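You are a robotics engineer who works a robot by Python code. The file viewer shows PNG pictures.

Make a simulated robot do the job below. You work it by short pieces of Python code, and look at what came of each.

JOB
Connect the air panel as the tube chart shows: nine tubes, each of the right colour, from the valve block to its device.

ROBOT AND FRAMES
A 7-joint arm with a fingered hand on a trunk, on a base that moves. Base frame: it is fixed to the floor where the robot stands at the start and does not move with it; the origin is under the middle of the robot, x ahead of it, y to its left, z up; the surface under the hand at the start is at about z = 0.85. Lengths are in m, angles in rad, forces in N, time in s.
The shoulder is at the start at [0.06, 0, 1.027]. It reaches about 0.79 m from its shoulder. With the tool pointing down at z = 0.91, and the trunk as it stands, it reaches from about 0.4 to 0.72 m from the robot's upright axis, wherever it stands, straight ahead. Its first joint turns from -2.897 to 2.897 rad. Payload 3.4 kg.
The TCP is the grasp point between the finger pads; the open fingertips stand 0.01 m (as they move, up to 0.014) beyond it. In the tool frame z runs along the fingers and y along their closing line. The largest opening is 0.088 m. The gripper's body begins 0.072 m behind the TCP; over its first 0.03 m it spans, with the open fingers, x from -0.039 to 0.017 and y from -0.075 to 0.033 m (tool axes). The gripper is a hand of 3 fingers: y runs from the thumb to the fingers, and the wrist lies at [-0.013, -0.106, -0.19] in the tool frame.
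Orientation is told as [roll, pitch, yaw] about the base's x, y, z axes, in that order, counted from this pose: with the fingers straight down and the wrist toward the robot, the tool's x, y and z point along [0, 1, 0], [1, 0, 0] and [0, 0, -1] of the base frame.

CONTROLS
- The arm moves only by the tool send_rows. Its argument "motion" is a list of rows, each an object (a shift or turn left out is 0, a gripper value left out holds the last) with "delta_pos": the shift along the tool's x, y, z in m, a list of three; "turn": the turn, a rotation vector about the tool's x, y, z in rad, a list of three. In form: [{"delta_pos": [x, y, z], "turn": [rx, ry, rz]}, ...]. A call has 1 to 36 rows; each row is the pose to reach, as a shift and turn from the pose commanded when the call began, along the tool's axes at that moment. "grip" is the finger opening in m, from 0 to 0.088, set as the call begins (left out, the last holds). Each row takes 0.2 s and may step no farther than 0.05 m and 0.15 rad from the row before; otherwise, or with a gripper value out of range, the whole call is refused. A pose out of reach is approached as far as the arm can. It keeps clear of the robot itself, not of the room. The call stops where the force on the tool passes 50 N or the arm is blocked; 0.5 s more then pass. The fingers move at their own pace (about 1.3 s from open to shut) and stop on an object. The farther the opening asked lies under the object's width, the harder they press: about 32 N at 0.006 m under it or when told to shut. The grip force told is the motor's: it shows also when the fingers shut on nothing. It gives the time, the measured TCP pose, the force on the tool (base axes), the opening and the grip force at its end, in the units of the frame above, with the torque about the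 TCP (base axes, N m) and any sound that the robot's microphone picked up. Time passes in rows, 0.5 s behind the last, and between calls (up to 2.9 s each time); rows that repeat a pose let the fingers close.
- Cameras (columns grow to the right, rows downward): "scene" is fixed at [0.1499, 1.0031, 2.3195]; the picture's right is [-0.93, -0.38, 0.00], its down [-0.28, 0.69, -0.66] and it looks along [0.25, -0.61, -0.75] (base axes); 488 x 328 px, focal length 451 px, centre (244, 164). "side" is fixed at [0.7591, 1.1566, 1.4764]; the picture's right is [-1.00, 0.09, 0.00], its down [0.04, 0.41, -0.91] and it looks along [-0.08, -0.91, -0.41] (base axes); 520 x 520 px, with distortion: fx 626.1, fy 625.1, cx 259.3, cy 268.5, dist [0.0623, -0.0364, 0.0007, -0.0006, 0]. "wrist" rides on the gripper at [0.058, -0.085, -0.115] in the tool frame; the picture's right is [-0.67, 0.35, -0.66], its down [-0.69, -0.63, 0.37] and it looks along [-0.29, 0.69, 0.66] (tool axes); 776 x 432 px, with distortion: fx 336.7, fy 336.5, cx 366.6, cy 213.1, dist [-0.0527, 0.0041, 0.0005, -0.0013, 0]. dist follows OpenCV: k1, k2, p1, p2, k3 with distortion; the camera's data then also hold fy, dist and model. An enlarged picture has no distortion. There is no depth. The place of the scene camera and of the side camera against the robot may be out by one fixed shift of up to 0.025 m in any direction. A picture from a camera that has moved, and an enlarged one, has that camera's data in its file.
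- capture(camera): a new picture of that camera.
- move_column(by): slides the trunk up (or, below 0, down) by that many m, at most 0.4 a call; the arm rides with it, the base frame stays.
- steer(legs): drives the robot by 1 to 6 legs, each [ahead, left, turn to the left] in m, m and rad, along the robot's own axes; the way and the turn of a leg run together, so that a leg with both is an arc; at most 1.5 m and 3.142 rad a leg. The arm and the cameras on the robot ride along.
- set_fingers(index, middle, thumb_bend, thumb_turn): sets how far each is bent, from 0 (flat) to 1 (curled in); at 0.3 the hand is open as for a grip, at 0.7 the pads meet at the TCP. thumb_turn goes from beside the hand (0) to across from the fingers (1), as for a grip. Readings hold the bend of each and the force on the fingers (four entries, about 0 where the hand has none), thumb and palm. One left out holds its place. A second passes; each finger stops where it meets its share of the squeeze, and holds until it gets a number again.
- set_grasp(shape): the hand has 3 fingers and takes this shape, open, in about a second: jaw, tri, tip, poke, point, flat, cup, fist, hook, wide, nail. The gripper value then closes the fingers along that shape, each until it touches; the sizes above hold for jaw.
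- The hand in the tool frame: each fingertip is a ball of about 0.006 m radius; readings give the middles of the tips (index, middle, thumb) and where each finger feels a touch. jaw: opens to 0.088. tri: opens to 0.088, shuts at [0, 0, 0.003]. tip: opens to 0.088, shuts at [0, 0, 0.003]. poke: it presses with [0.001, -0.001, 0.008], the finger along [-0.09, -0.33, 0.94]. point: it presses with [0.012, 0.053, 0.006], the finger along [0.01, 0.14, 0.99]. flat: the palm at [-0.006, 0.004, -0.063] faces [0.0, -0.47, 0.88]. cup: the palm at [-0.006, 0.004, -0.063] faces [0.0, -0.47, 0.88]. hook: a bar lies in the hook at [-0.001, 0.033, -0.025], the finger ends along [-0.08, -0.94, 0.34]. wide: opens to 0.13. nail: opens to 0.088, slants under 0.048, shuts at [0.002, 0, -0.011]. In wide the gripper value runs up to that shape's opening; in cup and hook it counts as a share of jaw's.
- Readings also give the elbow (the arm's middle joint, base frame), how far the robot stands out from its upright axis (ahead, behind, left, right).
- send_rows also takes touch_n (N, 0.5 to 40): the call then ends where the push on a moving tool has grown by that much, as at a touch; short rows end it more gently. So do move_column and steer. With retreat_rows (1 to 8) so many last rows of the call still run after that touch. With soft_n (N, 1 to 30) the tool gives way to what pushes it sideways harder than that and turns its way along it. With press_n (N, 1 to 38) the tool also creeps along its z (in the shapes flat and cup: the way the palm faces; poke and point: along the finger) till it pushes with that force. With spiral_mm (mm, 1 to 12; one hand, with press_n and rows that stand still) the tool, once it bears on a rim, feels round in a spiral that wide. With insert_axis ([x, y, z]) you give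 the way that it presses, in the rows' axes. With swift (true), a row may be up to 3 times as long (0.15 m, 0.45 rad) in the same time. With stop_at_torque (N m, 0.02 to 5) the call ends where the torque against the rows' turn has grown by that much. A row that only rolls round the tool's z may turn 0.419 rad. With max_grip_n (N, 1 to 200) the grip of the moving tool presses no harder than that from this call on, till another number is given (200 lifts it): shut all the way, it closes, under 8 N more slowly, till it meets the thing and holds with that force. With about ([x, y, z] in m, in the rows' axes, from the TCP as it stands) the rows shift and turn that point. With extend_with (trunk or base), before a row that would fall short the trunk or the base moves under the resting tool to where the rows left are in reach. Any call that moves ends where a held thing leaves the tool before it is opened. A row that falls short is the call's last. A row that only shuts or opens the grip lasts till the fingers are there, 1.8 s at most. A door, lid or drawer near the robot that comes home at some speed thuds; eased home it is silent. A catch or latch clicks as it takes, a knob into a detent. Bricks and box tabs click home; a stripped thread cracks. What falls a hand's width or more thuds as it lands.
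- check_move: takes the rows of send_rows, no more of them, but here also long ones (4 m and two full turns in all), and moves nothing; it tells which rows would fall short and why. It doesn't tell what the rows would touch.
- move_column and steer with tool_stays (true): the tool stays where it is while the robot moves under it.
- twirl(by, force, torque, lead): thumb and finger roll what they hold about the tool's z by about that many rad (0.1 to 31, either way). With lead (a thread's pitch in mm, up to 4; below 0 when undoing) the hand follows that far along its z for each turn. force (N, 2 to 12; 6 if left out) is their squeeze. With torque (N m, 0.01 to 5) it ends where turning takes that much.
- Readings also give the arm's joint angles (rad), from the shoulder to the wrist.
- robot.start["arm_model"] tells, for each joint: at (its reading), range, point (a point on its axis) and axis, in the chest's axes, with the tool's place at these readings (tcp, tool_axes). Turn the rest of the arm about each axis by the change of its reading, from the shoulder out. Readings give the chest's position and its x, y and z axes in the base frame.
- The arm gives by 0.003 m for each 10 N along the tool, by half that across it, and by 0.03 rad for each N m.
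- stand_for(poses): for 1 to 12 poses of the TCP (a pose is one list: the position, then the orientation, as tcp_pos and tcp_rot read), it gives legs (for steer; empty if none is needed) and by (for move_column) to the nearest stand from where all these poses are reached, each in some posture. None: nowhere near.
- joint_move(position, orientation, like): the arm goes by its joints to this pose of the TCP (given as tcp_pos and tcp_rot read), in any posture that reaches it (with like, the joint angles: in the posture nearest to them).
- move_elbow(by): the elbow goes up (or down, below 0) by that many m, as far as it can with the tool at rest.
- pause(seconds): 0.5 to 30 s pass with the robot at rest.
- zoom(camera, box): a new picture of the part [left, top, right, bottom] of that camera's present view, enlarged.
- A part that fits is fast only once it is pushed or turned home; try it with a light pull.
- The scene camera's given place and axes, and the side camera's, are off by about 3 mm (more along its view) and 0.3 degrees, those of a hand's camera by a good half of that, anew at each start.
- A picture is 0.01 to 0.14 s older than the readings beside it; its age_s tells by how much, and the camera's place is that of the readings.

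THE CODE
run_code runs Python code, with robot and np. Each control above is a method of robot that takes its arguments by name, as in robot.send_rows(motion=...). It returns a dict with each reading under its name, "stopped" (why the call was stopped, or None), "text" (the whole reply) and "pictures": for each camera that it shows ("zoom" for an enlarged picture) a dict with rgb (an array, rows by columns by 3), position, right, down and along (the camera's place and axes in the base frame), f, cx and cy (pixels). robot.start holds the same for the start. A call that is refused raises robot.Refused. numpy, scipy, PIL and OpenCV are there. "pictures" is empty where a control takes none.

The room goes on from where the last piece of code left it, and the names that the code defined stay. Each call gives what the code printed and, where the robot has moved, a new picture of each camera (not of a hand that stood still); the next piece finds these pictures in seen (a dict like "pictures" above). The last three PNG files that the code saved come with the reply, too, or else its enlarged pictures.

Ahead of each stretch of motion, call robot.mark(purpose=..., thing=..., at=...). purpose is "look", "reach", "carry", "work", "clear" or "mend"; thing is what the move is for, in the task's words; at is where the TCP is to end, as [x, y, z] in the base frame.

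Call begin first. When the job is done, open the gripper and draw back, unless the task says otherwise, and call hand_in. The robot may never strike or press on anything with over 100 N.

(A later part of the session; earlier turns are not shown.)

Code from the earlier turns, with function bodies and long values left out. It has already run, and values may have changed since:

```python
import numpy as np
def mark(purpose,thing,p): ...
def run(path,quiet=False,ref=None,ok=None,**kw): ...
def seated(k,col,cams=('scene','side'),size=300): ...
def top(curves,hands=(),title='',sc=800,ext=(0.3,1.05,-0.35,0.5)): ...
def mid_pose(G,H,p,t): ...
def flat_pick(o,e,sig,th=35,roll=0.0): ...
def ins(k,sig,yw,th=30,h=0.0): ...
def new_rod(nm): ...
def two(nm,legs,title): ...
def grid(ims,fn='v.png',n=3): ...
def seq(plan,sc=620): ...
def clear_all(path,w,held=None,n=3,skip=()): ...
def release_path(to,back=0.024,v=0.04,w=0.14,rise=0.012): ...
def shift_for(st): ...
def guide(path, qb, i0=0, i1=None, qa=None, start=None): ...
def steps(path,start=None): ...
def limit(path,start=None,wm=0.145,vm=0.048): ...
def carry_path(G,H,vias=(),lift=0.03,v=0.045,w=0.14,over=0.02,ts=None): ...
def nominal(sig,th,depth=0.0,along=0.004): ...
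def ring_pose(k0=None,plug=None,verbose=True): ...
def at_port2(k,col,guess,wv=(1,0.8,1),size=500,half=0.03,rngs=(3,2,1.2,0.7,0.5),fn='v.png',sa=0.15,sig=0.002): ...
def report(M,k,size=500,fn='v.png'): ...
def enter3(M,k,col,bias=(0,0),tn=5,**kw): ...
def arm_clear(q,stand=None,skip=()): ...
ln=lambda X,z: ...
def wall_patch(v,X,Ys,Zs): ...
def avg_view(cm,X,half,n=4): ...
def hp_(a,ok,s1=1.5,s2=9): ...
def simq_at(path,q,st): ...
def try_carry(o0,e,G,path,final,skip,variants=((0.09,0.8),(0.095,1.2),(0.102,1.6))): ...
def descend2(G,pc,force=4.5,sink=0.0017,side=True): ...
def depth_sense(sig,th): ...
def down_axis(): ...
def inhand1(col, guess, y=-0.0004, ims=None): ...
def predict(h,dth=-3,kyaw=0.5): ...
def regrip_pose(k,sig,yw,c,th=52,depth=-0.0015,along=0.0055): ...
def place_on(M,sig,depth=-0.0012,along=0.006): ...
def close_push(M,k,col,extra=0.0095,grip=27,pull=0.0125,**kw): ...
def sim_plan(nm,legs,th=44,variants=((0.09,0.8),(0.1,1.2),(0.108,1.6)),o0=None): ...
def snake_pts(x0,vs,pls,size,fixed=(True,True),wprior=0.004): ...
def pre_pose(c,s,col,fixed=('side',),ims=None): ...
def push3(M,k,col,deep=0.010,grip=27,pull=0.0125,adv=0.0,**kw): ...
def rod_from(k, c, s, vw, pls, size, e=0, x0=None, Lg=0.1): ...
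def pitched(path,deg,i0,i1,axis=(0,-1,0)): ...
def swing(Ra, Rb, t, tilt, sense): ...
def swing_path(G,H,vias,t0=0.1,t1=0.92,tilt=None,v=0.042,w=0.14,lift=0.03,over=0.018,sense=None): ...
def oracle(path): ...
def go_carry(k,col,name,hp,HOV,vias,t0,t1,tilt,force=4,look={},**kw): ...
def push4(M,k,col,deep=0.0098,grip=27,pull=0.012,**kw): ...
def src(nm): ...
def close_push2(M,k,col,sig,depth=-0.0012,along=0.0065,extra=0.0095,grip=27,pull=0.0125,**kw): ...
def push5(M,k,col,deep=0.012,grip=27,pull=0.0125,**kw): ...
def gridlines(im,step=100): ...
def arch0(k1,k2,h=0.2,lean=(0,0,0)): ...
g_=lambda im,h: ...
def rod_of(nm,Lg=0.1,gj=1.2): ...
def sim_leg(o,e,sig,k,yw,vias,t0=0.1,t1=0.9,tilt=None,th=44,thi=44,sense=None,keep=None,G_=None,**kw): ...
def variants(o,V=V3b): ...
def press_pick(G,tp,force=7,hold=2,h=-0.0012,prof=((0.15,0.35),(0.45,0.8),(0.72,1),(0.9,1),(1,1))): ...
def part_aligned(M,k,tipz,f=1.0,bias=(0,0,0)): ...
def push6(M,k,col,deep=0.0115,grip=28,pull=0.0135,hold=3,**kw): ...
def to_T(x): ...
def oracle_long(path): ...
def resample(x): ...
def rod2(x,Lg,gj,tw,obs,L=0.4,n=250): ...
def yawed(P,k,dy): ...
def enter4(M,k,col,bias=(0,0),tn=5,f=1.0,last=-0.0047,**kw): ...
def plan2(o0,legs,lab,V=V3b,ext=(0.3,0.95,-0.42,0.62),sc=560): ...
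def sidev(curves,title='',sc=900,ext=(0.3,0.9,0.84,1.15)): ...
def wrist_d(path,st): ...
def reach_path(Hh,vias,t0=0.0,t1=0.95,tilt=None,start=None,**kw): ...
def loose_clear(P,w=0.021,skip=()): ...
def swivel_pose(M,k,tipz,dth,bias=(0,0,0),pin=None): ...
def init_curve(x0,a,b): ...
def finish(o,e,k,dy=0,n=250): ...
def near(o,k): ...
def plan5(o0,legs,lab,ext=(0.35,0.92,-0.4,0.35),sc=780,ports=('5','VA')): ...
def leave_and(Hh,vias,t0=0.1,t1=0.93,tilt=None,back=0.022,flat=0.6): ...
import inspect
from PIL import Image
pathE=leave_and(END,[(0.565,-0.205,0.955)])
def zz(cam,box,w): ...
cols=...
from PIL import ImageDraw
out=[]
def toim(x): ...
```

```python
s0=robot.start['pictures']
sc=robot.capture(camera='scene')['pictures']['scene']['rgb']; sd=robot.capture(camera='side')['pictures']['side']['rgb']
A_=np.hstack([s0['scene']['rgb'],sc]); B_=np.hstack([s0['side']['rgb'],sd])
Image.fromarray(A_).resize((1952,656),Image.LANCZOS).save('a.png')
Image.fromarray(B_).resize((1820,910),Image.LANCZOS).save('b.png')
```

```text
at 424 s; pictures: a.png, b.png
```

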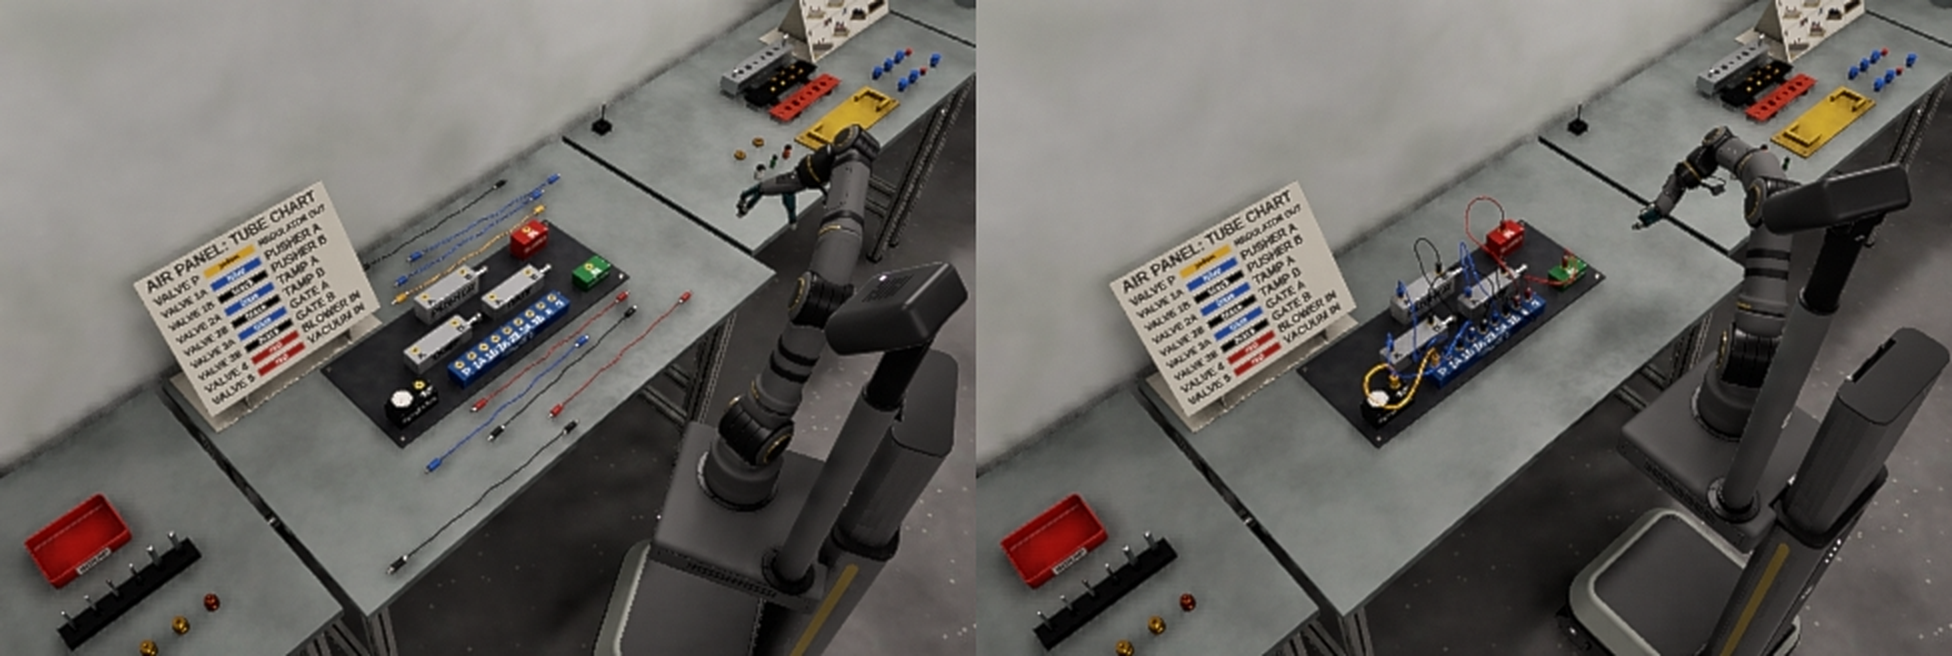

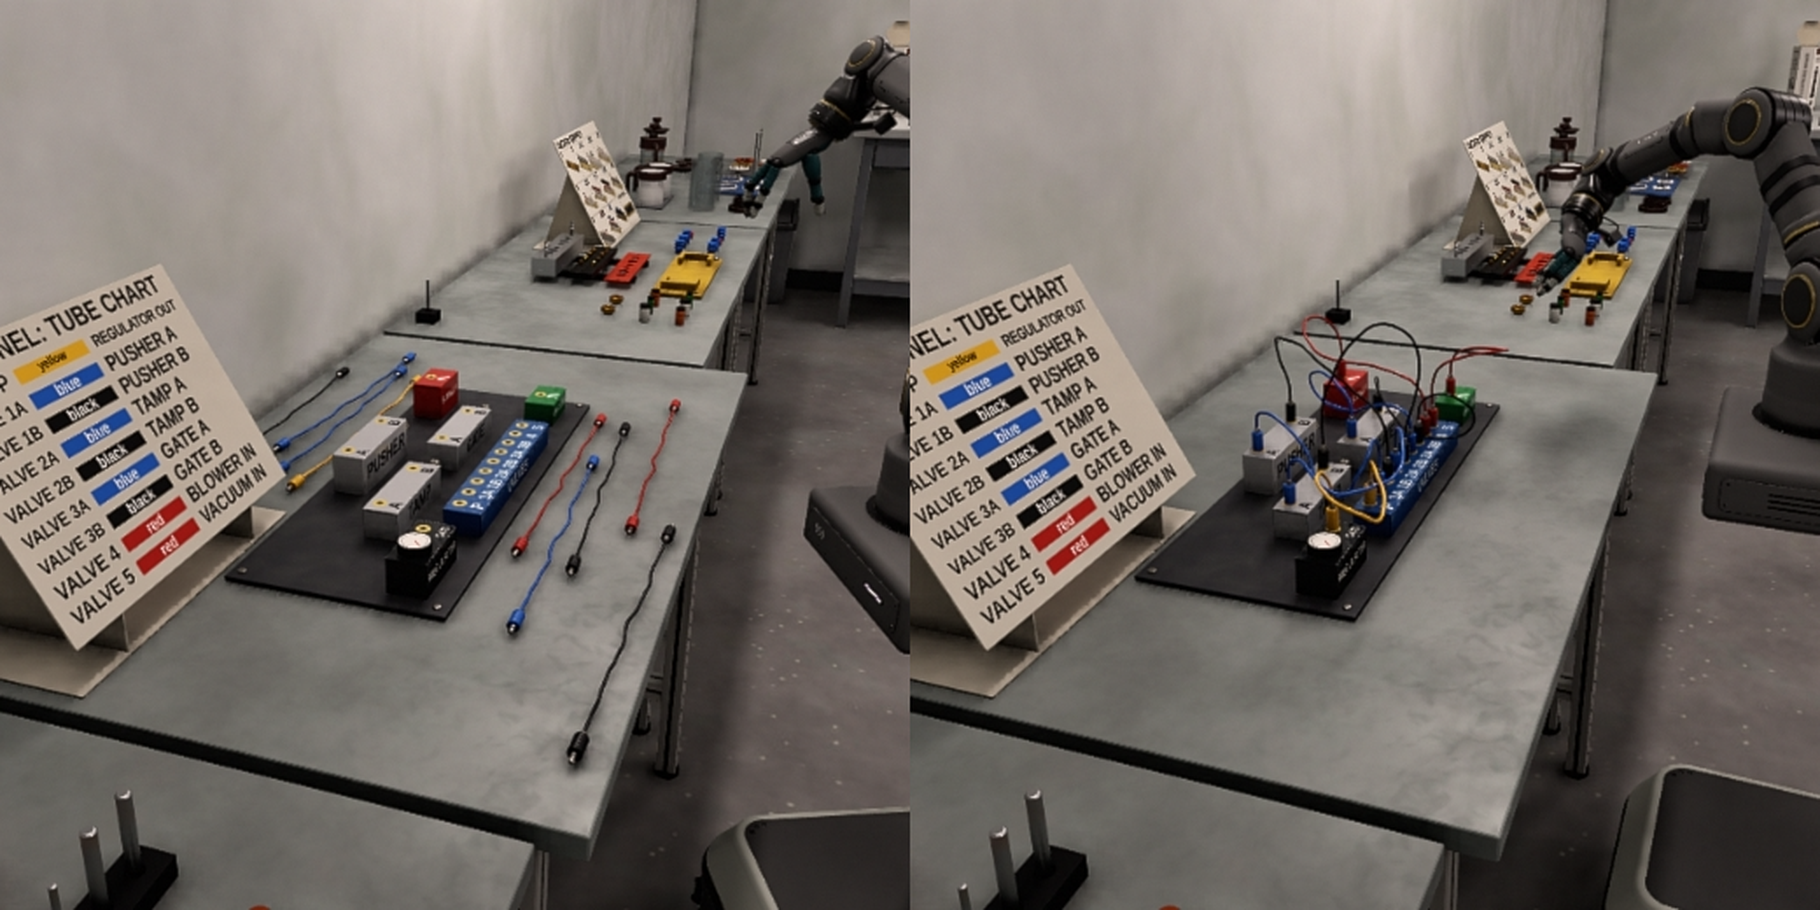

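Request:
hand_in()

```text
Handed in.
```

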